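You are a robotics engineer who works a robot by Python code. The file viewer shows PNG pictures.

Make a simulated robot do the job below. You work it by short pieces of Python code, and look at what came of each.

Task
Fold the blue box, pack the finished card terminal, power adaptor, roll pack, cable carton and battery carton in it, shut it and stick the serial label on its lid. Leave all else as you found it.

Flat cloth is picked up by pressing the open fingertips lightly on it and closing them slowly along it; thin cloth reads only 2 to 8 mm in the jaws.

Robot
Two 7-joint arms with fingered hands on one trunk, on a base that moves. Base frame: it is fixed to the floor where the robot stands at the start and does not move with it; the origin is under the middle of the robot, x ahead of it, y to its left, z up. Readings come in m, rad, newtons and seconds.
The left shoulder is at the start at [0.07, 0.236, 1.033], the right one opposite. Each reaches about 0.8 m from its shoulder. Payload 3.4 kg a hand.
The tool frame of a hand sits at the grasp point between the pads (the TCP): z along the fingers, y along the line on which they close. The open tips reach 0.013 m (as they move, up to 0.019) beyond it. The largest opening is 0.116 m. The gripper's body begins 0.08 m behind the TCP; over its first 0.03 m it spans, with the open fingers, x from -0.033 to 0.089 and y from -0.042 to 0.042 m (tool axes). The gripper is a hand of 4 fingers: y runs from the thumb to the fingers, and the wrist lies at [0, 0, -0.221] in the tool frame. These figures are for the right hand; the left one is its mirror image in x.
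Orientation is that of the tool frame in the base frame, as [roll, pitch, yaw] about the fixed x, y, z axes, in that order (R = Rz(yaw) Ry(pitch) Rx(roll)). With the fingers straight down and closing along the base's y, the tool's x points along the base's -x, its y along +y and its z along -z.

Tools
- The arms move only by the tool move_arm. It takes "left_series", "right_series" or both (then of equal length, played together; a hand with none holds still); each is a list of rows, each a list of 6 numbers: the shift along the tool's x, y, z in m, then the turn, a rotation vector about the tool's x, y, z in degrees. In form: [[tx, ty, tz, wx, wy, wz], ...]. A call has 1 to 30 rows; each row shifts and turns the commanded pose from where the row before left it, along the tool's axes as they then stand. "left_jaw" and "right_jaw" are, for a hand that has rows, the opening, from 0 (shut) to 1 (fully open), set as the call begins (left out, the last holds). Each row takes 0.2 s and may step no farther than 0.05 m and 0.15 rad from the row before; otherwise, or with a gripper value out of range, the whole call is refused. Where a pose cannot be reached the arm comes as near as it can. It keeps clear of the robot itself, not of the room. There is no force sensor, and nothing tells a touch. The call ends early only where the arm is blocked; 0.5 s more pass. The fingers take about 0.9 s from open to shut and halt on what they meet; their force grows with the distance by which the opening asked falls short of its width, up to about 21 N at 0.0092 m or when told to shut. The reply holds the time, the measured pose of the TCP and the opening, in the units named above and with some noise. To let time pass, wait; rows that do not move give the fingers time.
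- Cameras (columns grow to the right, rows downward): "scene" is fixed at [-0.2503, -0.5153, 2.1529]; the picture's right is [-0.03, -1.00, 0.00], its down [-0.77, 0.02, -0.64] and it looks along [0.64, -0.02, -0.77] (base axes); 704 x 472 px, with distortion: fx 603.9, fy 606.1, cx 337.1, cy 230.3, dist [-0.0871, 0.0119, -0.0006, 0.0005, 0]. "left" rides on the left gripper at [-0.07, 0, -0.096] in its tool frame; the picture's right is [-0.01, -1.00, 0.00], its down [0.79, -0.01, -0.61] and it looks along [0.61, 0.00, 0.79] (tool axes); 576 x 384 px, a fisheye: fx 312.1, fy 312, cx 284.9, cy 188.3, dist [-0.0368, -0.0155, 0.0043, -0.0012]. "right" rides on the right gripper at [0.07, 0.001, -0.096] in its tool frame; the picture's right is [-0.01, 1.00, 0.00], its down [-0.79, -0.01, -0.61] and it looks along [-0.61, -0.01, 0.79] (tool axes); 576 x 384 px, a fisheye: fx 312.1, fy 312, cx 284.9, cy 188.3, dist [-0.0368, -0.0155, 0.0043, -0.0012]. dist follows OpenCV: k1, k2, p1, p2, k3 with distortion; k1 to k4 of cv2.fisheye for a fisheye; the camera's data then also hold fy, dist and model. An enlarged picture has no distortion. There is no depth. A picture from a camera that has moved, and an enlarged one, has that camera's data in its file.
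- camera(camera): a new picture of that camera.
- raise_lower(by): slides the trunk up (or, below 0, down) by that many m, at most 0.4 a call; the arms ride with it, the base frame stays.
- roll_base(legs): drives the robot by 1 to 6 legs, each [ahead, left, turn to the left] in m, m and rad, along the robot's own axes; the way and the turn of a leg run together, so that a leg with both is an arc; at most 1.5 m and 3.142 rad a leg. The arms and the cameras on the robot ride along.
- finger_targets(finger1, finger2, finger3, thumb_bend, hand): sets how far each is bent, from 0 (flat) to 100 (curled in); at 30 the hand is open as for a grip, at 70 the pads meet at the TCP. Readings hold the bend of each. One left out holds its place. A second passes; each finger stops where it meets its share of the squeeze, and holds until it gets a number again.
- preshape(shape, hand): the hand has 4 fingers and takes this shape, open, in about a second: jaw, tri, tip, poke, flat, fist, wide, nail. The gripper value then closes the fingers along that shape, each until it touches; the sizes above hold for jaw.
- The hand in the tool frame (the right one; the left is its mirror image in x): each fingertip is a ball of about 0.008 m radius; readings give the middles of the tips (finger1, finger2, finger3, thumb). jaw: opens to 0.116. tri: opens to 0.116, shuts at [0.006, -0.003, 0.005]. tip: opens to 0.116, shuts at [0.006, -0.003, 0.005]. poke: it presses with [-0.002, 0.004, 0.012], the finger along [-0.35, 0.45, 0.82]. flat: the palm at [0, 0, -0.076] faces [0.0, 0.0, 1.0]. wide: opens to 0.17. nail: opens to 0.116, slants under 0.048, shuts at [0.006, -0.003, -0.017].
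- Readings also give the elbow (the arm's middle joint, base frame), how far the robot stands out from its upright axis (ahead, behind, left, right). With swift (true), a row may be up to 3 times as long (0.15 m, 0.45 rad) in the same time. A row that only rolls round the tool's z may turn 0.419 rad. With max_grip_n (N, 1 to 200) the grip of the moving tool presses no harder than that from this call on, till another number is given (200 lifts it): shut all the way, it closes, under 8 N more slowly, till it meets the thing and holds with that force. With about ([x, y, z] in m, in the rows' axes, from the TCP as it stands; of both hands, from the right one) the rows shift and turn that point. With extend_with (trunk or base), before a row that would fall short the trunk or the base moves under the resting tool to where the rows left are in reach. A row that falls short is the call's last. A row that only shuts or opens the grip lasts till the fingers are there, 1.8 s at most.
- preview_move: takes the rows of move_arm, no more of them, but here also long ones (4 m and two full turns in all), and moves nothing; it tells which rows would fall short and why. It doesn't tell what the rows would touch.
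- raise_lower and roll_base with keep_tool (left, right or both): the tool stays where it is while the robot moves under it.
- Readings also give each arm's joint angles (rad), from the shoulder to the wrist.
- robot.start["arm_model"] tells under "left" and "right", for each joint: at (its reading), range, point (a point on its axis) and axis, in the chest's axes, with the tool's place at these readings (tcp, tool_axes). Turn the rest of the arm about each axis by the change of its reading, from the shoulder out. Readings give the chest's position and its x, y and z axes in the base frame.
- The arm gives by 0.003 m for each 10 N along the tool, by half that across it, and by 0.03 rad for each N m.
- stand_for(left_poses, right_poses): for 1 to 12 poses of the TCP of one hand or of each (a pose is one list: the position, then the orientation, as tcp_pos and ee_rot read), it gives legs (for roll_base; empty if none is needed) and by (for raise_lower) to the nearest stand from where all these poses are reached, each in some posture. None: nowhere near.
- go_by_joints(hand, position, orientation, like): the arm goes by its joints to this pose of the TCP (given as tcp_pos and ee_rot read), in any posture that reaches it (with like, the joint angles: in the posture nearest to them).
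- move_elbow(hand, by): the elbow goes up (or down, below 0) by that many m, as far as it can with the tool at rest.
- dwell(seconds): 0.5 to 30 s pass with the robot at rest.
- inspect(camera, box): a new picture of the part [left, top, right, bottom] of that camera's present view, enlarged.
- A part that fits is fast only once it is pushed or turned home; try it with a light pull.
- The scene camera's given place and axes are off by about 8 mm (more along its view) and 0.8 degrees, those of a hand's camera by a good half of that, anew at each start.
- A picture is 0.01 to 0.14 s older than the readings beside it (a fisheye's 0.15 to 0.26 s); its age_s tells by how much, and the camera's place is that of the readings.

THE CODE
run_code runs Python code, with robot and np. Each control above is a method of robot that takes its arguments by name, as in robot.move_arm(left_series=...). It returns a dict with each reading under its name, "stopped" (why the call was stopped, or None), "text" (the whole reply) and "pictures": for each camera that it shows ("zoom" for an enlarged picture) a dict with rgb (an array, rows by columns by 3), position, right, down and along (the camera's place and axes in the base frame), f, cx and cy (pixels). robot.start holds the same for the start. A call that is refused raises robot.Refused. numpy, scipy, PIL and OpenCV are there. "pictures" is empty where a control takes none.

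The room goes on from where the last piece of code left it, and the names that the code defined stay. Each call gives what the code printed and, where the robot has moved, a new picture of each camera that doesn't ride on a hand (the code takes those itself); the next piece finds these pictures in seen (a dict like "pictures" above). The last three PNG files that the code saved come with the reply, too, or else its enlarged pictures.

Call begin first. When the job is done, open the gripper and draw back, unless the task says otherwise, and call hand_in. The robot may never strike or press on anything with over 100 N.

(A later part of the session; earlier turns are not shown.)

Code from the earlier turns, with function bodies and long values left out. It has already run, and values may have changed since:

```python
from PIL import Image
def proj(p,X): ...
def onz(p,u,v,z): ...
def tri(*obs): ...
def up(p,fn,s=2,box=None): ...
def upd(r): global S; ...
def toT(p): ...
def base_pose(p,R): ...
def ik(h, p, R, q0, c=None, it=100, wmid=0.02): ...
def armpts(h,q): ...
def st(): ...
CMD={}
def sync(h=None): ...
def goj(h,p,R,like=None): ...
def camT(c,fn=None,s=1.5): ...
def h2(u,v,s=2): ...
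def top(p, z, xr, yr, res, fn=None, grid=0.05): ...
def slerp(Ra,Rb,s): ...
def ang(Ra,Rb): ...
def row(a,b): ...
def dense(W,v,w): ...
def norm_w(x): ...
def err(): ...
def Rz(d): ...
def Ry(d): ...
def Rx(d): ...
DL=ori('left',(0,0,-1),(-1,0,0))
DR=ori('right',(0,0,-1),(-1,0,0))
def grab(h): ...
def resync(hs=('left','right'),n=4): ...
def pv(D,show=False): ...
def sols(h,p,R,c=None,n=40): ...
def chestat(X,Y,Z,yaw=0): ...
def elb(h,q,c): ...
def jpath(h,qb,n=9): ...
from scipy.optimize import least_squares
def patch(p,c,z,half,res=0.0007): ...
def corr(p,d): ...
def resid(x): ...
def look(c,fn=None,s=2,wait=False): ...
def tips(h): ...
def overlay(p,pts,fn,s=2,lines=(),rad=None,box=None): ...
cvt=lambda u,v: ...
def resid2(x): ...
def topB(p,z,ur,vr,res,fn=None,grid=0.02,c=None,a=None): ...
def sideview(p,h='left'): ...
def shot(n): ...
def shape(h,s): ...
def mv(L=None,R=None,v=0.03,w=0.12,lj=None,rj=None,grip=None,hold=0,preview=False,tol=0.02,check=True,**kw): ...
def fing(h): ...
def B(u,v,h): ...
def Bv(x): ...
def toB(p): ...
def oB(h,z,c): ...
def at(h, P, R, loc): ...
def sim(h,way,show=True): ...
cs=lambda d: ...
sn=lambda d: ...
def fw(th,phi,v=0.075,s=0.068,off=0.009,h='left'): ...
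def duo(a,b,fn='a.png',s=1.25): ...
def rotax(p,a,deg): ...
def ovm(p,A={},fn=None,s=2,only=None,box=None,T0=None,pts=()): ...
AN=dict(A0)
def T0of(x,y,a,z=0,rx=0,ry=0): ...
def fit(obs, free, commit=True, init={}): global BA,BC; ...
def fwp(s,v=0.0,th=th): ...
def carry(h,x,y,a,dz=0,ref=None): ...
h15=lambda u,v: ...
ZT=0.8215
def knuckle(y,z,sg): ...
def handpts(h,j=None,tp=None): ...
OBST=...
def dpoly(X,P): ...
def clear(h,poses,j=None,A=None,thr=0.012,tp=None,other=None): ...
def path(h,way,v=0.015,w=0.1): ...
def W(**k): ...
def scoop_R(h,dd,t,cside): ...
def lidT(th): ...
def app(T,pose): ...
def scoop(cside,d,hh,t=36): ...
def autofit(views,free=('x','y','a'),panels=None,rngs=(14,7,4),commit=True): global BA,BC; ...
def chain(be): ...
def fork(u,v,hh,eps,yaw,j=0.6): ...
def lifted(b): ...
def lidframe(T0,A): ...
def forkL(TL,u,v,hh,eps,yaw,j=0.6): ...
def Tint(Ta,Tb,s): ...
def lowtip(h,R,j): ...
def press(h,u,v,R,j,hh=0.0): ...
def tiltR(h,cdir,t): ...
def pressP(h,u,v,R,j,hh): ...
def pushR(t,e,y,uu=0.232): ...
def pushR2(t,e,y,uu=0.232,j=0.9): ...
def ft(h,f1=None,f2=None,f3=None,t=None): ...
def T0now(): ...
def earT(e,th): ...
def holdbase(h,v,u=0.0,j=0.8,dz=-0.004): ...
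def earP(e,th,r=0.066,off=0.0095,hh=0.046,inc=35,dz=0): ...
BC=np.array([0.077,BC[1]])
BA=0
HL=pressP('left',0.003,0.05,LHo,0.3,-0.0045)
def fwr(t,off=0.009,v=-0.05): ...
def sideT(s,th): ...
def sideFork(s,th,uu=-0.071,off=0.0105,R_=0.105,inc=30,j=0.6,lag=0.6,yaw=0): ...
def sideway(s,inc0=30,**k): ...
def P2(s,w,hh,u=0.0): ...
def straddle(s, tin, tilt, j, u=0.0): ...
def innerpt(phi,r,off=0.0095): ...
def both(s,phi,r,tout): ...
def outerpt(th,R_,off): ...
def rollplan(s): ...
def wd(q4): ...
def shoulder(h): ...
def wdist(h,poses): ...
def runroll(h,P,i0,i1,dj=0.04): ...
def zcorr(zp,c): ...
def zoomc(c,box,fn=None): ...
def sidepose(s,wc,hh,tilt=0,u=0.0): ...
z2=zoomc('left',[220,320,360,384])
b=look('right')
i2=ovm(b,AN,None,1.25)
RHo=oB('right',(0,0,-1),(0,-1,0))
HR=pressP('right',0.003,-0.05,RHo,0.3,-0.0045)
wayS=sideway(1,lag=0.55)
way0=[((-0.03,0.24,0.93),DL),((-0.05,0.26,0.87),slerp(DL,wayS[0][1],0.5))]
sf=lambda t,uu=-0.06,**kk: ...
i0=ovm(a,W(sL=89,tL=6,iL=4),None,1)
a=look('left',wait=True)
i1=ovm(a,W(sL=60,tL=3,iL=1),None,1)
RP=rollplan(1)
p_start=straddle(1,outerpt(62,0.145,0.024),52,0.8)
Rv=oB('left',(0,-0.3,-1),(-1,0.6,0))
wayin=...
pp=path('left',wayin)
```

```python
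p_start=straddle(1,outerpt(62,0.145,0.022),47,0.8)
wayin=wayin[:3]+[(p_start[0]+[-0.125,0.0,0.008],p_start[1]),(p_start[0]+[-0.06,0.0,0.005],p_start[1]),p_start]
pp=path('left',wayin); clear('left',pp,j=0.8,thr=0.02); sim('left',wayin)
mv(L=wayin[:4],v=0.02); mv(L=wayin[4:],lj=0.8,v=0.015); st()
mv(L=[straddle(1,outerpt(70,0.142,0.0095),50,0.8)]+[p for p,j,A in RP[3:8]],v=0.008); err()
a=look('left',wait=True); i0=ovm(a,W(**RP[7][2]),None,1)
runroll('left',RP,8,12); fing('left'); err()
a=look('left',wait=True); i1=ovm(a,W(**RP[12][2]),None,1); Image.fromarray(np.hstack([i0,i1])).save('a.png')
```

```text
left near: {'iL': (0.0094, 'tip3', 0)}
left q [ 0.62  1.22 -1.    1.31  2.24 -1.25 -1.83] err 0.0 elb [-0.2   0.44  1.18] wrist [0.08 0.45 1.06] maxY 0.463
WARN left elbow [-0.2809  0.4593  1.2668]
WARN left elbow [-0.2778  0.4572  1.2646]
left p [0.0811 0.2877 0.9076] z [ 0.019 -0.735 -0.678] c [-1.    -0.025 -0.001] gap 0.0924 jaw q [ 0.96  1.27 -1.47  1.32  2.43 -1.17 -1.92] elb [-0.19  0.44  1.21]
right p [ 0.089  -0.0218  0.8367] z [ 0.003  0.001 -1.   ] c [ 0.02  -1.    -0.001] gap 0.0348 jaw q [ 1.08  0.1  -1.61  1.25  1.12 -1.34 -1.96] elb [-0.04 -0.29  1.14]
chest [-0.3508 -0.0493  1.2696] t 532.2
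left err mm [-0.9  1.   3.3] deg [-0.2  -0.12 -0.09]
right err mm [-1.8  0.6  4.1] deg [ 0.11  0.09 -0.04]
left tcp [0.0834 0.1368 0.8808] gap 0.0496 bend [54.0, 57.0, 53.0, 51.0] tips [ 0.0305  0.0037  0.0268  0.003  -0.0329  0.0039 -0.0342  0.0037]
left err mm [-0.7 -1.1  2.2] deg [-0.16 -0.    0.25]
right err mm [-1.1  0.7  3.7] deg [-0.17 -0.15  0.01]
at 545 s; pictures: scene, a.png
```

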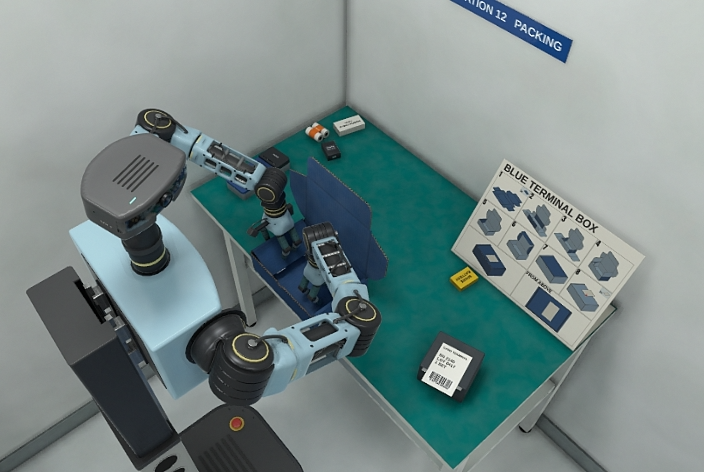

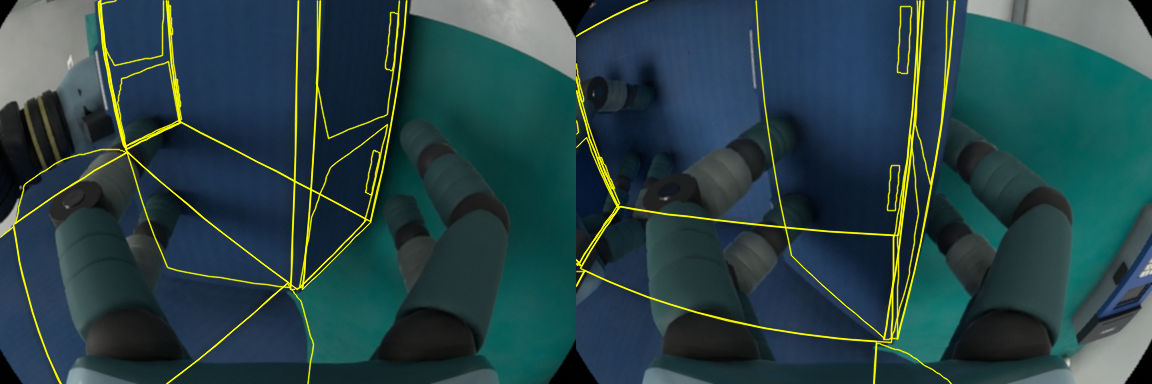

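```python
runroll('left',RP,13,14); fing('left')
mv(L=sidepose(1,0.0115,0.026,-2),lj=0.21,v=0.003); fing('left')
mv(L=sidepose(1,0.011,0.016,-4),v=0.003); fing('left'); err()
mv(L=sidepose(1,0.008,0.0175,2),lj=0.1,v=0.002); fing('left')
mv(L=sidepose(1,0.005,0.019,6),lj=0.0,v=0.0015,hold=2); fing('left'); err()
print([toB(t).round(4) for t in tips('left')])
robot.dwell(seconds=0.5)
z1=zoomc('right',[190,300,390,384])
mv(L=sidepose(1,0.0055,0.0145,-3),v=0.0015,w=0.04,hold=1); fing('left'); err()
robot.dwell(seconds=0.5); z2=zoomc('right',[190,300,390,384]); Image.fromarray(np.hstack([z1['rgb'],z2['rgb']])).save('c.png')
```

```text
left tcp [0.084  0.1473 0.8685] gap 0.0297 bend [65.0, 65.0, 61.0, 59.0] tips [ 0.0158  0.0024  0.0167  0.0028 -0.0212  0.0043 -0.0222  0.0041]
left tcp [0.0842 0.148  0.8651] gap 0.0286 bend [68.0, 67.0, 62.0, 59.0] tips [ 0.0131  0.002   0.0147  0.0019 -0.0199  0.0039 -0.0209  0.0027]
left tcp [0.0853 0.1458 0.8623] gap 0.0307 bend [70.0, 69.0, 61.0, 58.0] tips [ 0.0113  0.0008  0.0101  0.0002 -0.0208  0.0031 -0.0225  0.0038]
left err mm [ 1.5 -3.4 18.3] deg [-0.28 -0.87 -0.15]
right err mm [-3.5 -0.6  3.4] deg [ 0.11  0.04 -0.1 ]
left tcp [0.0849 0.1488 0.863 ] gap 0.0294 bend [69.0, 68.0, 63.0, 59.0] tips [ 0.0119  0.0006  0.0128  0.0014 -0.0186  0.0021 -0.0205  0.0026]
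left tcp [0.0845 0.1512 0.8629] gap 0.0283 bend [67.0, 66.0, 65.0, 60.0] tips [ 0.014   0.0023  0.014   0.0007 -0.0177  0.0023 -0.0176  0.0018]
left err mm [ 0.8 -4.9 15.9] deg [-0.26 -0.75 -0.03]
right err mm [-3.4 -1.   3.8] deg [-0.18  0.2  -0.22]
[array([-0.0182,  0.1095,  0.0379]), array([0.0198, 0.1096, 0.04  ]), array([0.0199, 0.1409, 0.0349]), array([-0.0171,  0.1409,  0.035 ])]
left err mm [ 1.5 -6.2 20.4] deg [-0.77 -0.7  -0.15]
right err mm [-3.5 -1.1  4.4] deg [ 0.12 -0.03 -0.16]
[]
Traceback (most recent call last):
  File "code93", line 10, in <module>
    mv(L=sidepose(1,0.0055,0.0145,-3),v=0.0015,w=0.04,hold=1); fing('left'); err()
    ~~^^^^^^^^^^^^^^^^^^^^^^^^^^^^^^^^^^^^^^^^^^^^^^^^^^^^^^^
  File "code25", line 29, in mv
    raise RuntimeError('stopped: '+str(r['stopped'])+str(bad))
RuntimeError: stopped: None['left']
at 556 s; pictures: scene, 782_zoom.png
```

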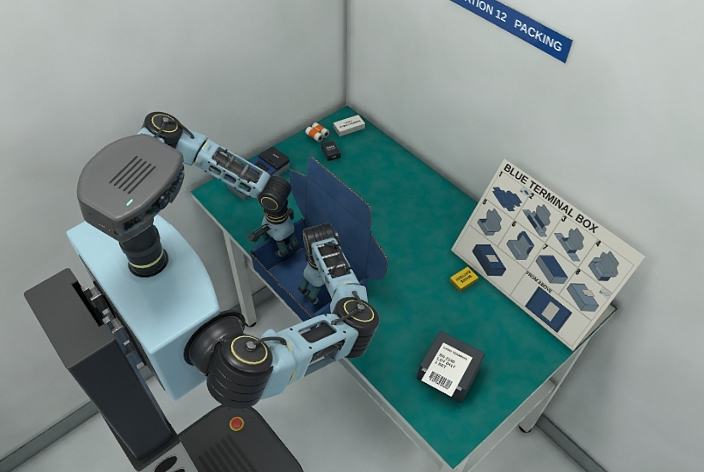

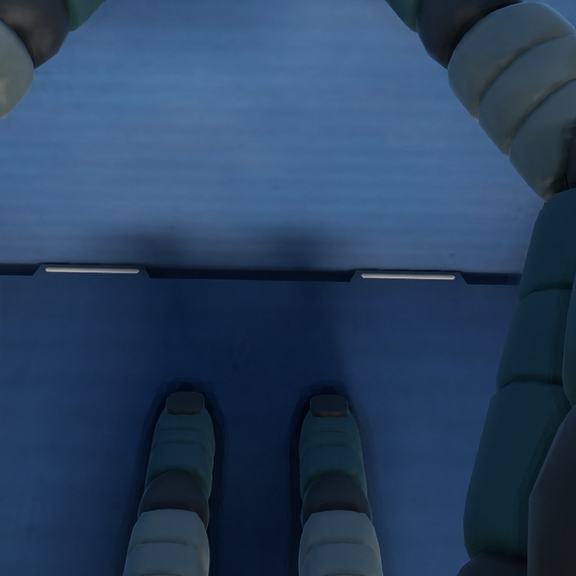

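```python
CMD['left']=sidepose(1,0.0055,0.0145,-3)
mv(L=sidepose(1,0.0095,0.036,-2),v=0.005,tol=0.03); fing('left'); err()
print([toB(t).round(4) for t in tips('left')])
a=look('left','a.png',1.5,wait=True); z2=zoomc('right',[190,300,390,384],'b.png')
```

```text
left tcp [0.0828 0.151  0.8641] gap 0.0251 bend [70.0, 70.0, 64.0, 61.0] tips [ 0.0102  0.      0.0099  0.0008 -0.0179  0.0035 -0.0174  0.0034]
left err mm [-1.   0.1  0.1] deg [-0.3  -0.24  0.25]
right err mm [-1.9  0.3  3.8] deg [-0.17 -0.1   0.01]
[array([-0.0202,  0.1132,  0.0397]), array([0.0183, 0.1137, 0.0391]), array([0.0176, 0.1415, 0.0372]), array([-0.0191,  0.1409,  0.0371])]
at 558 s; pictures: scene, a.png, b.png
```

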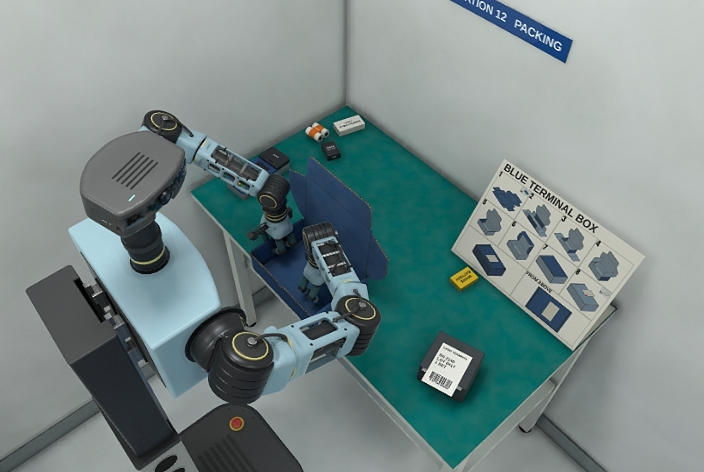

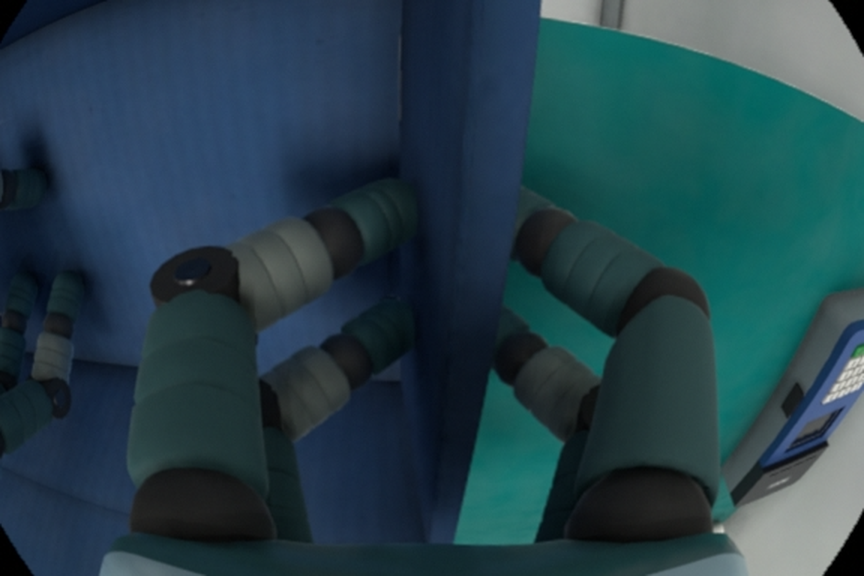

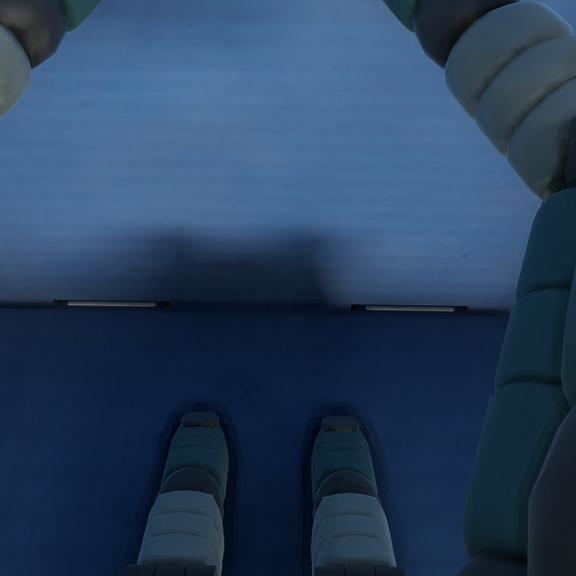

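```python
mv(L=sidepose(1,0.0065,0.033,-2),v=0.0015,hold=1,tol=0.008); fing('left'); err()
mv(L=sidepose(1,0.0065,0.035,-2),lj=0.2,hold=1); mv(lj=0.35,hold=1); fing('left')
robot.dwell(seconds=1); z2=zoomc('right',[190,300,390,384],'b.png')
AN.update(sL=89,tL=91,iL=90,eFL=90,eBL=90)
mv(L=(CMD['left'][0]+[0,0,0.11],DL),R=(HR[0]+[0,0,0.13],HR[1]),v=0.02)
mv(L=((0.05,0.13,1.0),DL),R=((0.05,-0.08,1.0),DR),lj=1,rj=1)
a=look('left',wait=True); b=look('right'); duo(a,b)
z=zoomc('scene',[230,140,420,350],'c.png')
```

```text
left tcp [0.0833 0.1551 0.8627] gap 0.0218 bend [72.0, 72.0, 67.0, 62.0] tips [ 0.0048 -0.0011  0.0061  0.0002 -0.0145  0.002  -0.0147  0.0029]
left err mm [-0.4  1.2  1.7] deg [-0.07 -0.17  0.14]
right err mm [-1.8  0.8  3.5] deg [-0.    0.03  0.01]
left tcp [0.0811 0.1522 0.8634] gap 0.0415 bend [57.0, 56.0, 56.0, 55.0] tips [ 0.0267  0.003   0.0284  0.0033 -0.0276  0.0035 -0.0281  0.0045]
at 569 s; pictures: scene, b.png, a.png, c.png
```

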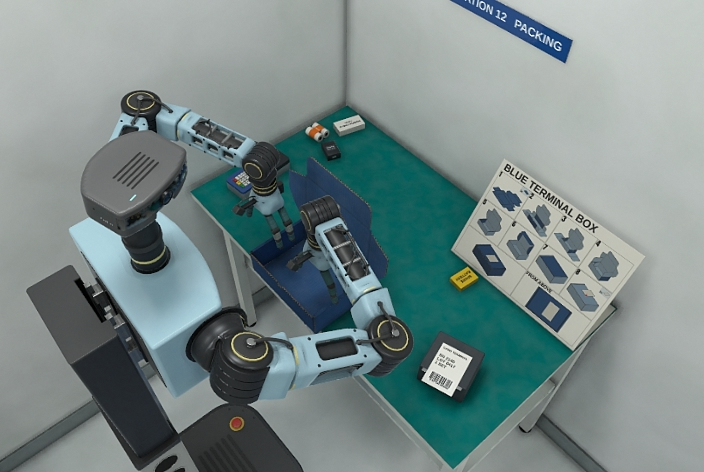

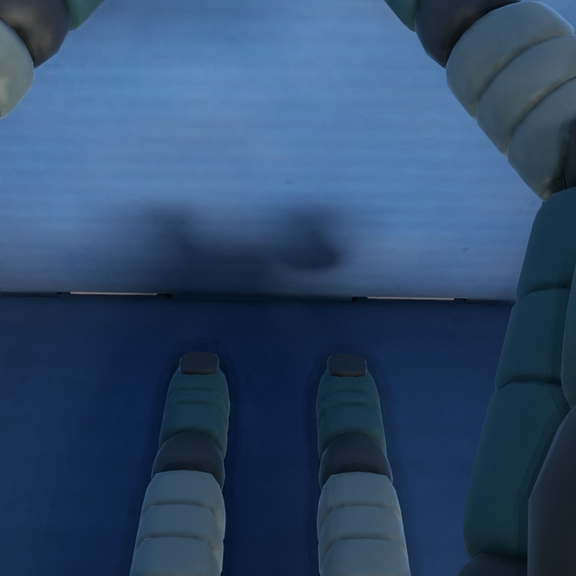

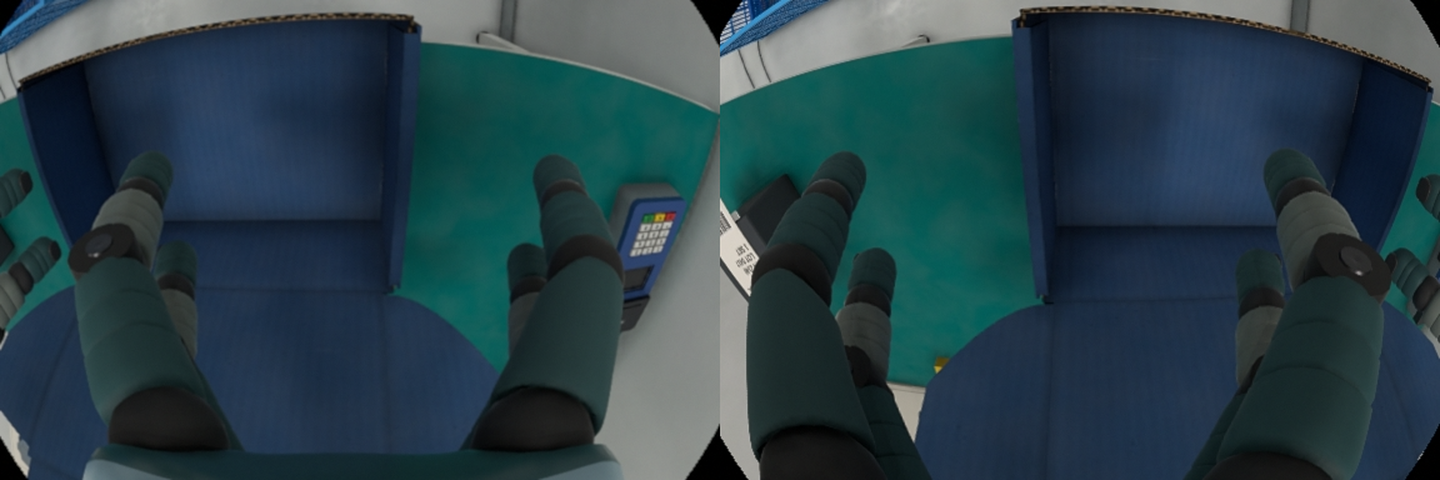

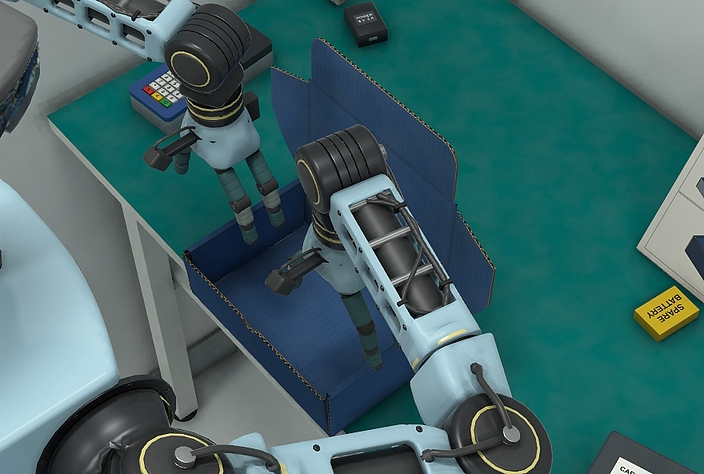

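```python
autofit([a,b],panels=['sL','sR','wL','wR'],free=('x','y','a','lid'))
pl_,pr_=sidepose(1,0.004,0.055),sidepose(-1,0.004,0.055)
mv(L=(pl_[0]+[0,0,0.07],pl_[1]),R=(pr_[0]+[0,0,0.07],pr_[1]),lj=0.4,rj=0.4)
mv(L=pl_,R=pr_,v=0.015,tol=0.008); mv(lj=0,rj=0,grip=8,hold=2); fing('left'); fing('right')
tgt=(0.19,-0.02,0.0)
mv(L=[carry('left',BC[0],BC[1],BA,0.005),carry('left',*tgt,0.005),carry('left',*tgt,0.0)],R=[carry('right',BC[0],BC[1],BA,0.005),carry('right',*tgt,0.005),carry('right',*tgt,0.0)],v=0.01,tol=0.01)
BC=np.array(tgt[:2]); BA=0.0
mv(lj=0.4,rj=0.4,hold=1); mv(L=(CMD['left'][0]+[0,0,0.08],None),R=(CMD['right'][0]+[0,0,0.08],None),v=0.02)
mv(L=((0.12,0.13,1.0),DL),R=((0.12,-0.15,1.0),DR),lj=1,rj=1,grip=200)
a=look('left',wait=True); b=look('right'); autofit([a,b],panels=['sL','sR','wL','wR','F'],free=('x','y','a','lid'))
i1=ovm(a,AN,None,1.25); i2=ovm(b,AN,None,1.25); Image.fromarray(np.hstack([i1,i2])).save('a.png')
```

```text
autofit {'x': 0.0869, 'y': 0.028, 'a': -0.0789, 'lid': 0.4881} n 62 med 0.66
left tcp [0.0851 0.1594 0.883 ] gap 0.0044 bend [69.0, 68.0, 68.0, 69.0] tips [ 0.0101  0.0042  0.01    0.0056 -0.0105  0.0046 -0.0107  0.0051]
right tcp [ 0.0868 -0.1027  0.8812] gap 0.0026 bend [68.0, 68.0, 69.0, 70.0] tips [ 0.0106  0.0045  0.0109  0.0051 -0.0105  0.0039 -0.0092  0.0052]
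autofit {'x': 0.1877, 'y': -0.0219, 'a': -0.0686, 'lid': -1.8721} n 99 med 0.57
at 583 s; pictures: scene, a.png
```

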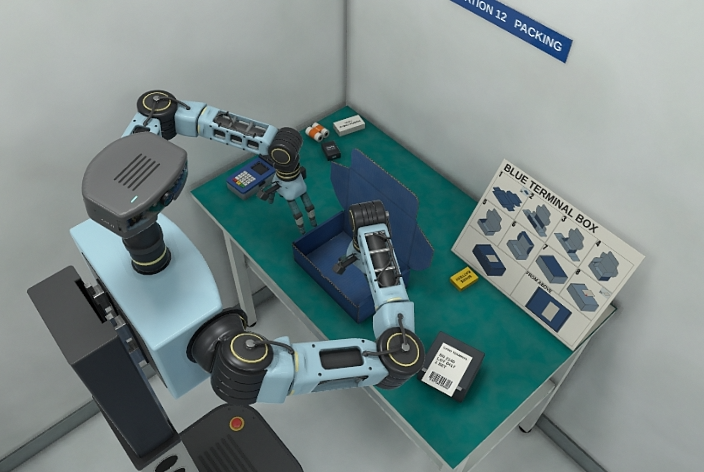

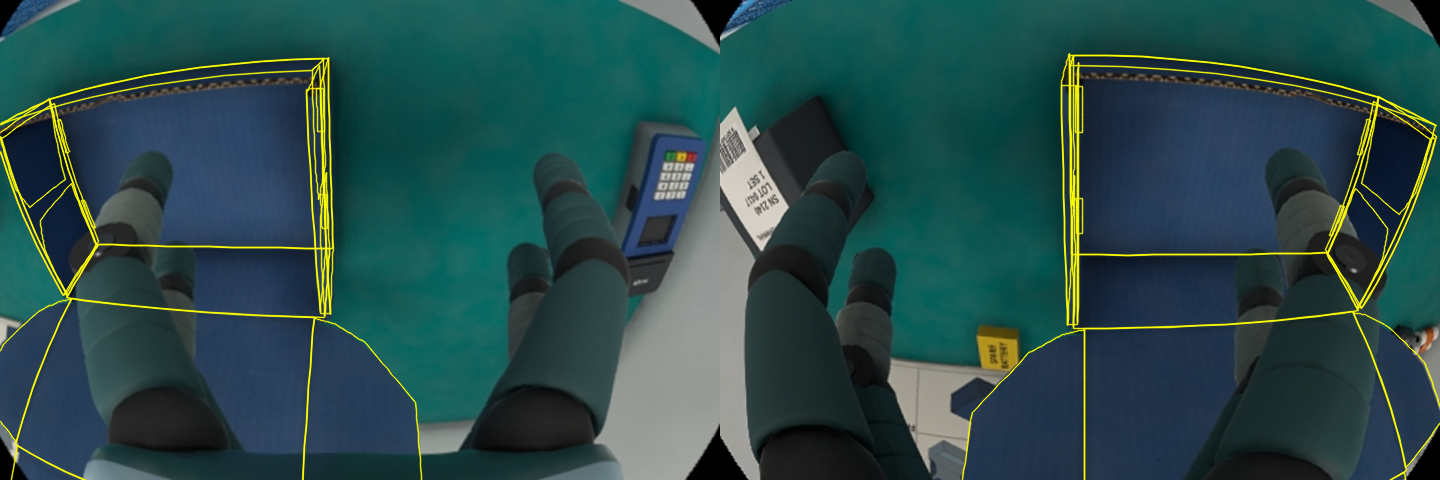

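```python
fit([(a,h2(200,91,1.25),'F',(1,2)),(b,h2(1200-720,80,1.25),'F',(1,2))],['F'])
mv(L=((0.17,0.27,1.0),DL),R=((0.17,-0.27,1.0),DR))
r=upd(robot.roll_base(legs=[[0.13,0,0]],keep_tool='both')); r=upd(robot.raise_lower(by=-0.06,keep_tool='both')); sync(); st()
mv(L=((0.2,0.40,1.0),DL)); I1=look('left','a.png',2,wait=True)
Rt=Ry(-20)@DL
mv(L=((0.40,0.38,1.0),Rt),preview=True)
```

```text
{'F': 87.6211} res [ 2.2 -2. ]
left p [0.1694 0.2698 1.0004] z [ 0.001 -0.001 -1.   ] c [-1.     0.006 -0.001] gap 0.1153 jaw q [ 1.58  1.42 -1.56  2.13  1.58 -1.58 -0.86] elb [-0.08  0.45  1.22]
right p [ 0.1635 -0.2723  1.003 ] z [ 0.002 -0.002 -1.   ] c [-1.     0.006 -0.002] gap 0.1151 jaw q [ 1.12  1.05 -1.05  2.18  1.46 -1.79 -0.52] elb [-0.01 -0.51  1.16]
chest [-0.2216 -0.0508  1.2175] t 589.5
in reach
at 592 s; pictures: scene, a.png
```

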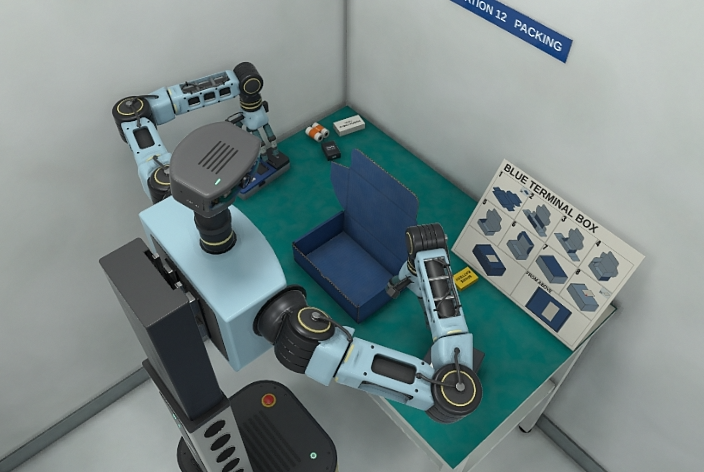

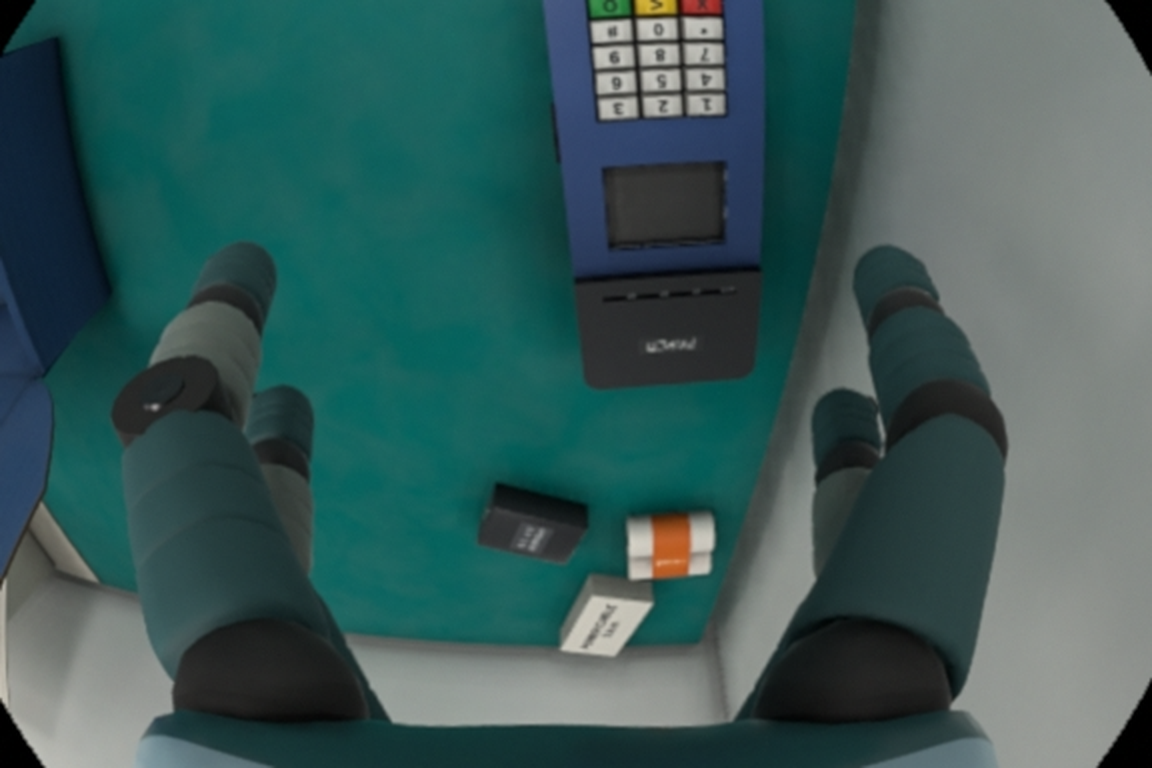

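```python
mv(L=((0.11,0.33,0.98),DL),R=((0.3,-0.27,0.97),DR)); I2=look('left',None,wait=True); I2z=zoomc('left',[290,60,480,260],None); IB=zoomc('right',[220,140,370,290])
mv(L=((0.40,0.38,0.99),Ry(-8)@DL)); I3=look('left',None,wait=True); I3z=zoomc('left',[200,50,430,260],None)
SZ=zoomc('scene',[295,105,375,170]); 
Image.fromarray(np.hstack([I2z['rgb'],I3z['rgb']])).save('a.png'); Image.fromarray(SZ['rgb']).save('b.png'); Image.fromarray(IB['rgb']).save('c.png'); st()
```

```text
WARN left elbow [-0.1657  0.4585  1.2173]
left p [0.4025 0.3811 0.9873] z [ 0.141  0.002 -0.99 ] c [-0.99   0.001 -0.141] gap 0.1153 jaw q [ 1.53  0.79 -1.52  0.8   1.53 -1.42 -1.55] elb [0.06 0.36 1.21]
right p [ 0.3023 -0.2689  0.9699] z [-0.001  0.002 -1.   ] c [-1.    -0.006  0.001] gap 0.1151 jaw q [ 1.22  0.71 -1.15  1.53  1.29 -1.73 -0.85] elb [ 0.06 -0.45  1.15]
chest [-0.2193 -0.0519  1.2187] t 597.5
at 598 s; pictures: scene, a.png, b.png, c.png
```

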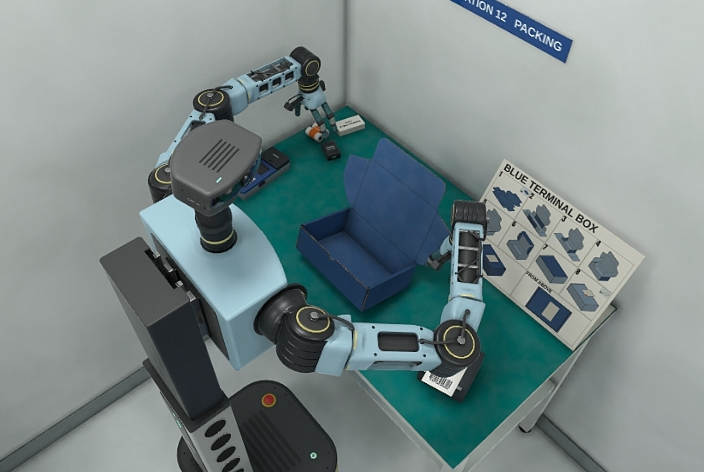

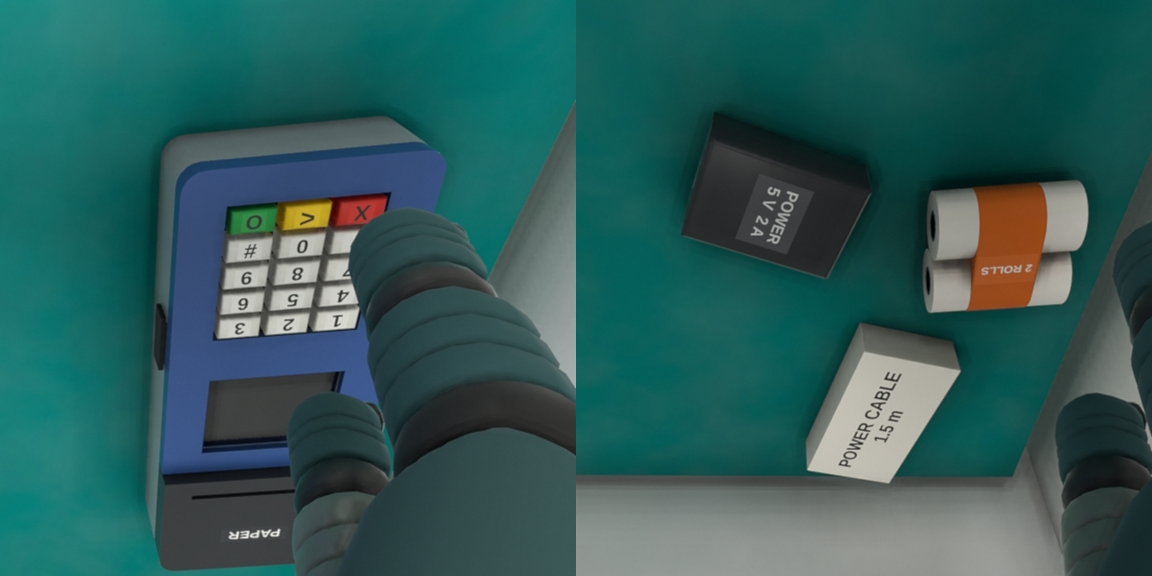

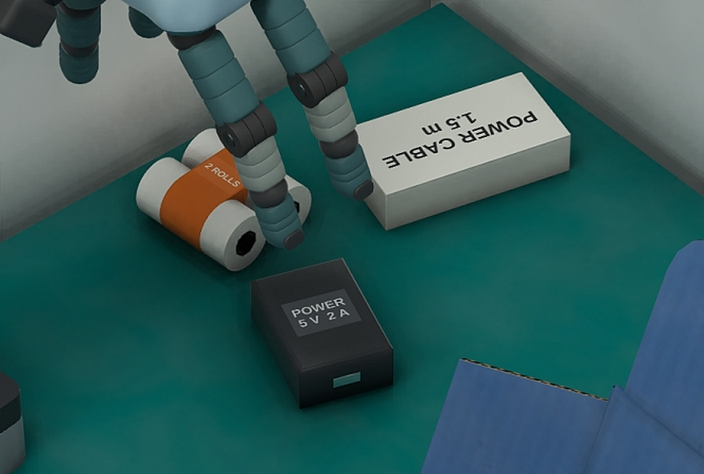

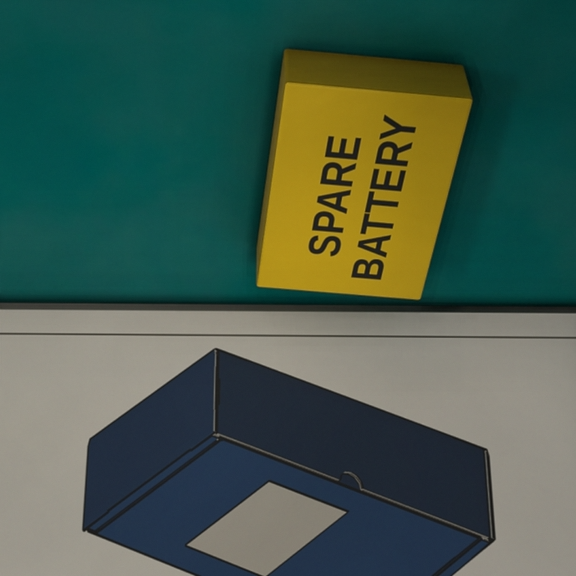

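```python
mv(R=((0.2,-0.27,0.98),DR),v=0.012); mv(R=((0.13,-0.2,1.0),DR))
b=look('right',wait=True); z=zoomc('scene',[280,130,460,330]); up(z,'b.png',1.5); up(b,'a.png',1.5)
```

```text
at 602 s; pictures: scene, b.png, a.png
```

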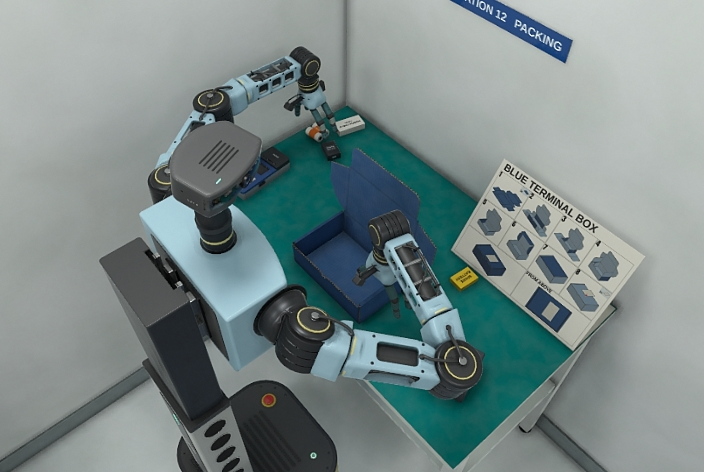

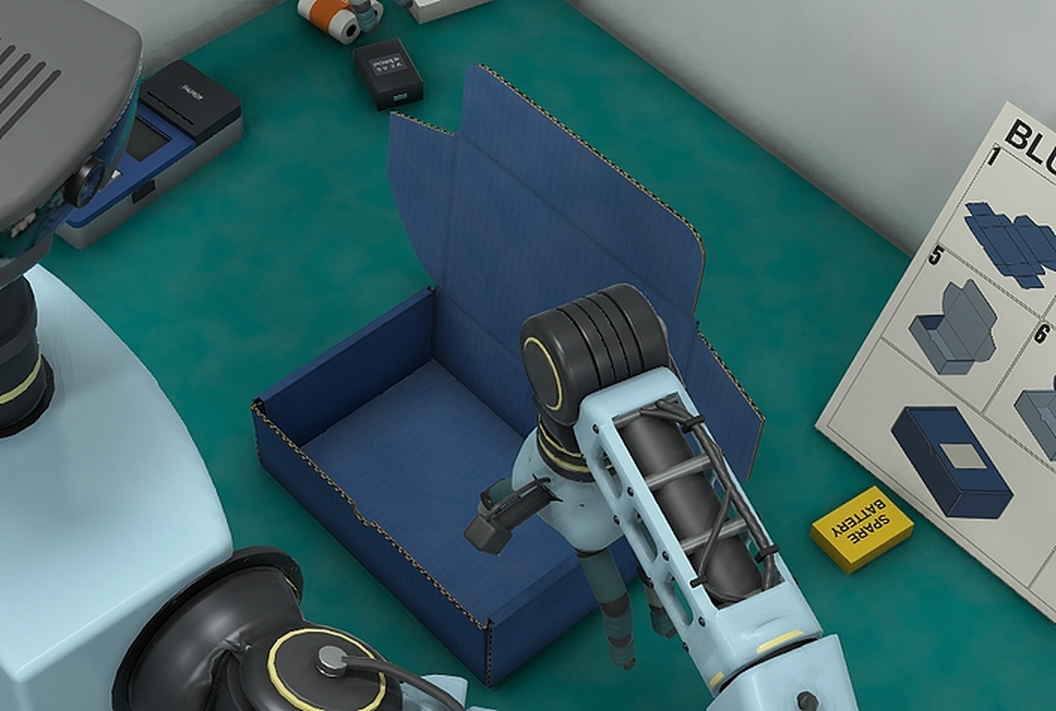

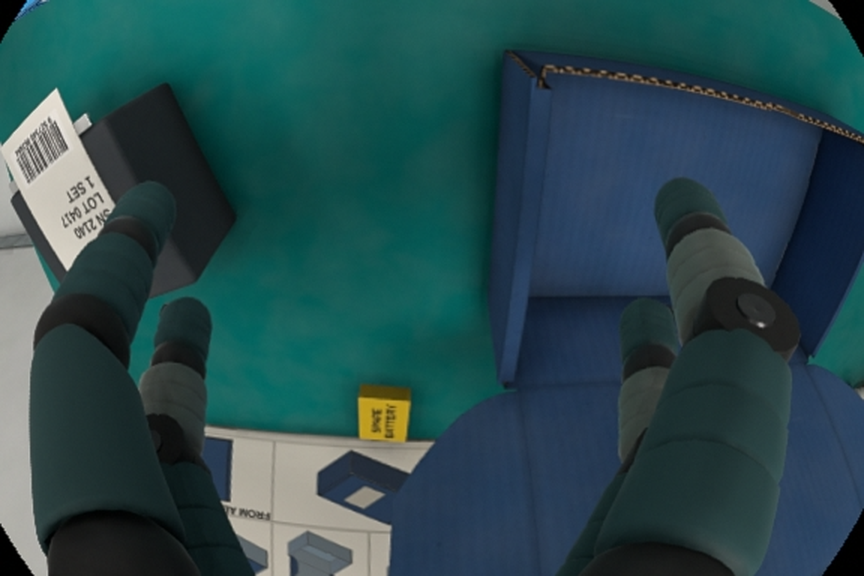

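```python
autofit([b,z],panels=['sL','sR','wL','wR','F','tuck'],free=('x','y','a','lid'))
def go(L=None,R=None,thr=0.006,ignore=(),lj=None,rj=None,**kw):
    for h,wy,j in(('left',L,lj),('right',R,rj)):
        if wy is None: continue
        import io,contextlib
        pp=path(h,wy); bad={}
        for jj in ([None] if j is None else [None,j]):
            with contextlib.redirect_stdout(io.StringIO()): bad.update(clear(h,pp,j=jj,thr=thr))
        bad={k:v for k,v in bad.items() if k not in ignore}
        if bad: raise RuntimeError('too near, nothing moved: %s %s'%(h,bad))
    return mv(L=L,R=R,lj=lj,rj=rj,**kw)
def cub(obs,x0):
    def f(p):
        r=[]
        for c,uv,(sx,sy,sz) in obs: r+=list(proj(c,np.array([p[0],p[1],ZT])+Rz(p[2])@np.array([sx*p[3]/2,sy*p[4]/2,sz*p[5]]))[0]-np.array(uv))
        return r
    s=least_squares(f,x0,x_scale=[.01,.01,3,.01,.01,.01]); print(s.x.round(4),np.round(f(s.x),1)); return s.x
AD=cub([(I3z,(136,140),(-1,-1,1)),(I3z,(139,113),(-1,-1,0)),(I3z,(106,234),(1,-1,1)),(I3z,(252,277),(1,1,1)),(I3z,(296,192),(-1,1,1)),(I3z,(292,165),(-1,1,0)),(SZ,(251,281),(-1,1,1)),(SZ,(343,259),(1,1,1)),(SZ,(393,349),(1,-1,1)),(SZ,(299,372),(-1,-1,1)),(SZ,(301,408),(-1,-1,0)),(SZ,(393,384),(1,-1,0))],[0.46,0.38,-20,0.045,0.06,0.03])
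CB=cub([(I3z,(287,350),(-1,-1,1)),(I3z,(384,371),(-1,1,1)),(I3z,(314,483),(1,1,1)),(I3z,(232,469),(1,-1,1)),(I3z,(285,323),(-1,-1,0)),(I3z,(377,341),(-1,1,0)),(SZ,(386,194),(-1,-1,1)),(SZ,(570,135),(1,-1,1)),(SZ,(522,72),(1,1,1)),(SZ,(388,229),(-1,-1,0)),(SZ,(570,169),(1,-1,0))],[0.58,0.43,-15,0.1,0.05,0.03])
BT=cub([(IB,(286,82),(-1,-1,1)),(IB,(473,98),(-1,1,1)),(IB,(421,299),(1,1,1)),(IB,(257,287),(1,-1,1)),(IB,(285,48),(-1,-1,0)),(IB,(463,65),(-1,1,0))],[0.41,-0.235,-5,0.06,0.04,0.02])
_=top(I1,ZT+0.045,(0.08,0.36),(0.36,0.56),0.0004,'a.png',0.02); _=top(I3z,ZT+0.015,(0.42,0.55),(0.40,0.56),0.0003,'b.png',0.02)
print('term',tri((I1,*h2(578,277)),(I2z,163,473)),tri((I1,*h2(600,120)),(I2z,214,339)),tri((I1,*h2(670,346)),(I2z,254,535)))
print([onz(I2z,*uv,ZT).round(4) for uv in((172,135),(385,116),(160,160),(146,490))])
```

```text
autofit {'x': 0.1883, 'y': -0.0225, 'a': -0.0444, 'lid': -2.7559} n 108 med 0.82
[  0.4603   0.3797 -19.7003   0.0438   0.0644   0.0182] [-1.9 -3.6 -1.6  1.6 -1.6 -0.3 -1.6  0.6 -1.3 -0.8 -1.8  3.1 -2.  -1.1 -2.  -2.6 -0.6 -0.2 -0.2  1.1 -1.8 -4.4 -0.8 -4.8]
[  0.5861   0.4342 -14.6214   0.0951   0.051    0.0189] [-1.8  0.1 -0.3 -1.3 -2.4 -1.3 -3.9 -0.8 -3.2  1.1 -0.5  2.7 -1.5 -0.2  0.4 -0.9 -2.1 -2.4 -3.7 -3.6 -1.1 -3.3]
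[ 0.4099 -0.2373 -5.775   0.064   0.0438  0.0152] [-0.  -0.2 -0.1  0.3 -0.4  0.4  0.3 -0.4 -0.3  0.5  0.4 -0.6]
term (array([0.2592, 0.406 , 0.8548]), [0.0006, 0.0006]) (array([0.1872, 0.4131, 0.8574]), [0.0006, 0.0006]) (array([0.288 , 0.4488, 0.865 ]), [0.0001, 0.0001])
[array([0.1245, 0.394 , 0.8215]), array([0.1171, 0.4676, 0.8215]), array([0.1336, 0.3911, 0.8215]), array([0.3052, 0.4102, 0.8215])]
at 602 s; pictures: a.png, b.png
```

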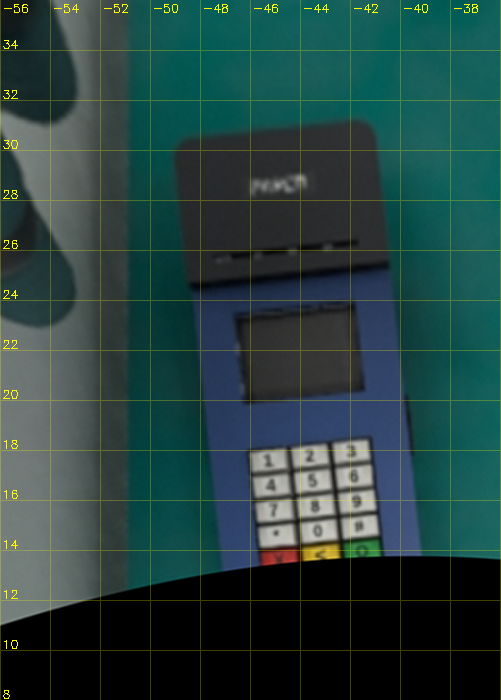

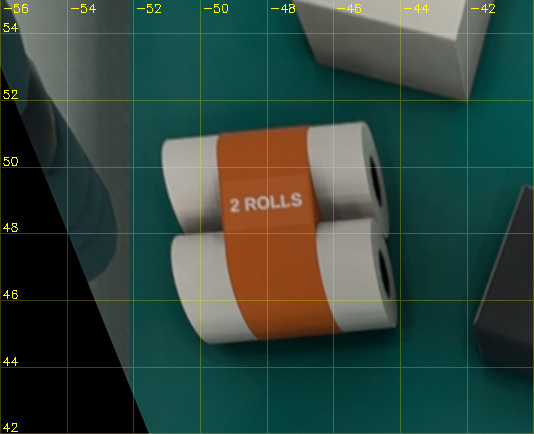

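```python
OBST['wallL']=((-2,0.54,0),(2,1,3))
OBST['term']=((0.12,0.39,0.82),(0.315,0.495,0.867)); OBST['adap']=((0.43,0.34,0.82),(0.492,0.42,0.845)); OBST['roll']=((0.448,0.445,0.82),(0.51,0.51,0.851)); OBST['cable']=((0.533,0.397,0.82),(0.64,0.472,0.845)); OBST['batt']=((0.376,-0.262,0.82),(0.444,-0.212,0.838))
TA=5.7; TC=np.array([0.216,0.4405]); RgT=Rz(TA)@DL
gT=np.r_[TC+0.02*np.array([cs(TA),sn(TA)]),0.8435]
go(R=((0.1,-0.29,1.0),DR))
go(L=[((0.25,0.42,0.97),RgT),(gT+[0,0,0.065],RgT)],lj=1.0); err()
a=look('left',wait=True)
def boxlines(c,yaw,sx,sy,z0,z1):
    P=[np.r_[np.array(c)[:2]+(Rz(yaw)@[i*sx/2,j*sy/2,0])[:2],zz] for zz in(z0,z1) for i,j in((-1,-1),(1,-1),(1,1),(-1,1))]
    return [(P[i],P[(i+1)%4]) for i in range(4)]+[(P[4+i],P[4+(i+1)%4]) for i in range(4)]+[(P[i],P[i+4]) for i in range(4)]
_=overlay(a,[],'a.png',1.5,boxlines(TC,TA,0.19,0.082,ZT,0.856)); st()
```

```text
left err mm [ 1.6  1.9 -1.2] deg [-0.32 -0.03  0.  ]
right err mm [ 1.9  0.2 -0.2] deg [ 0.15 -0.17  0.28]
left p [0.2374 0.4443 0.9073] z [ 0.002 -0.003 -1.   ] c [-0.995 -0.099 -0.002] gap 0.1153 jaw q [ 1.34  1.35 -1.57  1.42  1.56 -1.34 -1.38] elb [-0.06  0.44  1.2 ]
right p [ 0.1019 -0.2898  0.9998] z [ 0.003  0.003 -1.   ] c [-1.    -0.005 -0.003] gap 0.1151 jaw q [ 1.08  1.29 -1.05  2.43  1.52 -1.7  -0.48] elb [-0.06 -0.55  1.19]
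chest [-0.2215 -0.0497  1.2208] t 605.9
at 606 s; pictures: scene, a.png
```

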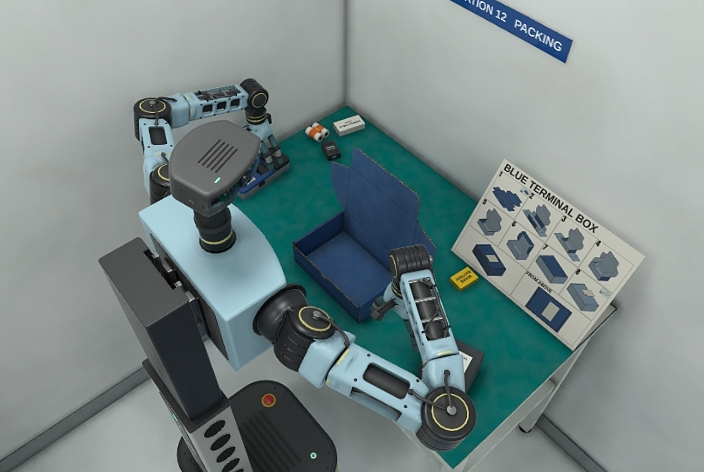

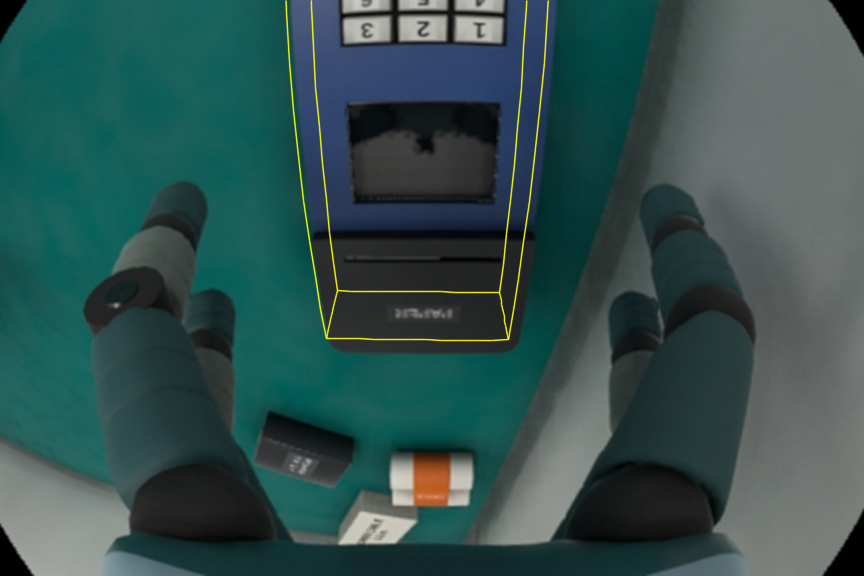

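```python
mv(L=(gT+[-0.0015,-0.0015,0.0],RgT),v=0.012,tol=0.008); mv(lj=0.0,grip=200,hold=2); fing('left'); err()
mv(L=(CMD['left'][0]+[0,0,0.02],None),v=0.005); mv(L=(CMD['left'][0]+[0,-0.02,0.085],None),v=0.015); fing('left'); err()
a=look('left','a.png',1.5,wait=True); z=zoomc('scene',[190,90,330,220],'b.png')
```

```text
left tcp [0.2349 0.4436 0.8416] gap 0.0785 bend [44.0, 44.0, 42.0, 43.0] tips [ 0.0458  0.0048  0.0446  0.0046 -0.0481  0.0051 -0.0473  0.0042]
left err mm [ 0.5  2.6 -1.9] deg [-0.31 -0.15  0.  ]
right err mm [ 2.   0.5 -0.1] deg [ 0.15 -0.17  0.28]
left tcp [0.2357 0.4229 0.9471] gap 0.0784 bend [44.0, 44.0, 42.0, 43.0] tips [ 0.0458  0.0048  0.046   0.0046 -0.0481  0.0051 -0.0473  0.0042]
left err mm [ 1.3  1.9 -1.4] deg [-0.19 -0.13  0.  ]
right err mm [ 3.1  0.  -0.3] deg [ 0.15 -0.11  0.28]
at 614 s; pictures: scene, a.png, b.png
```

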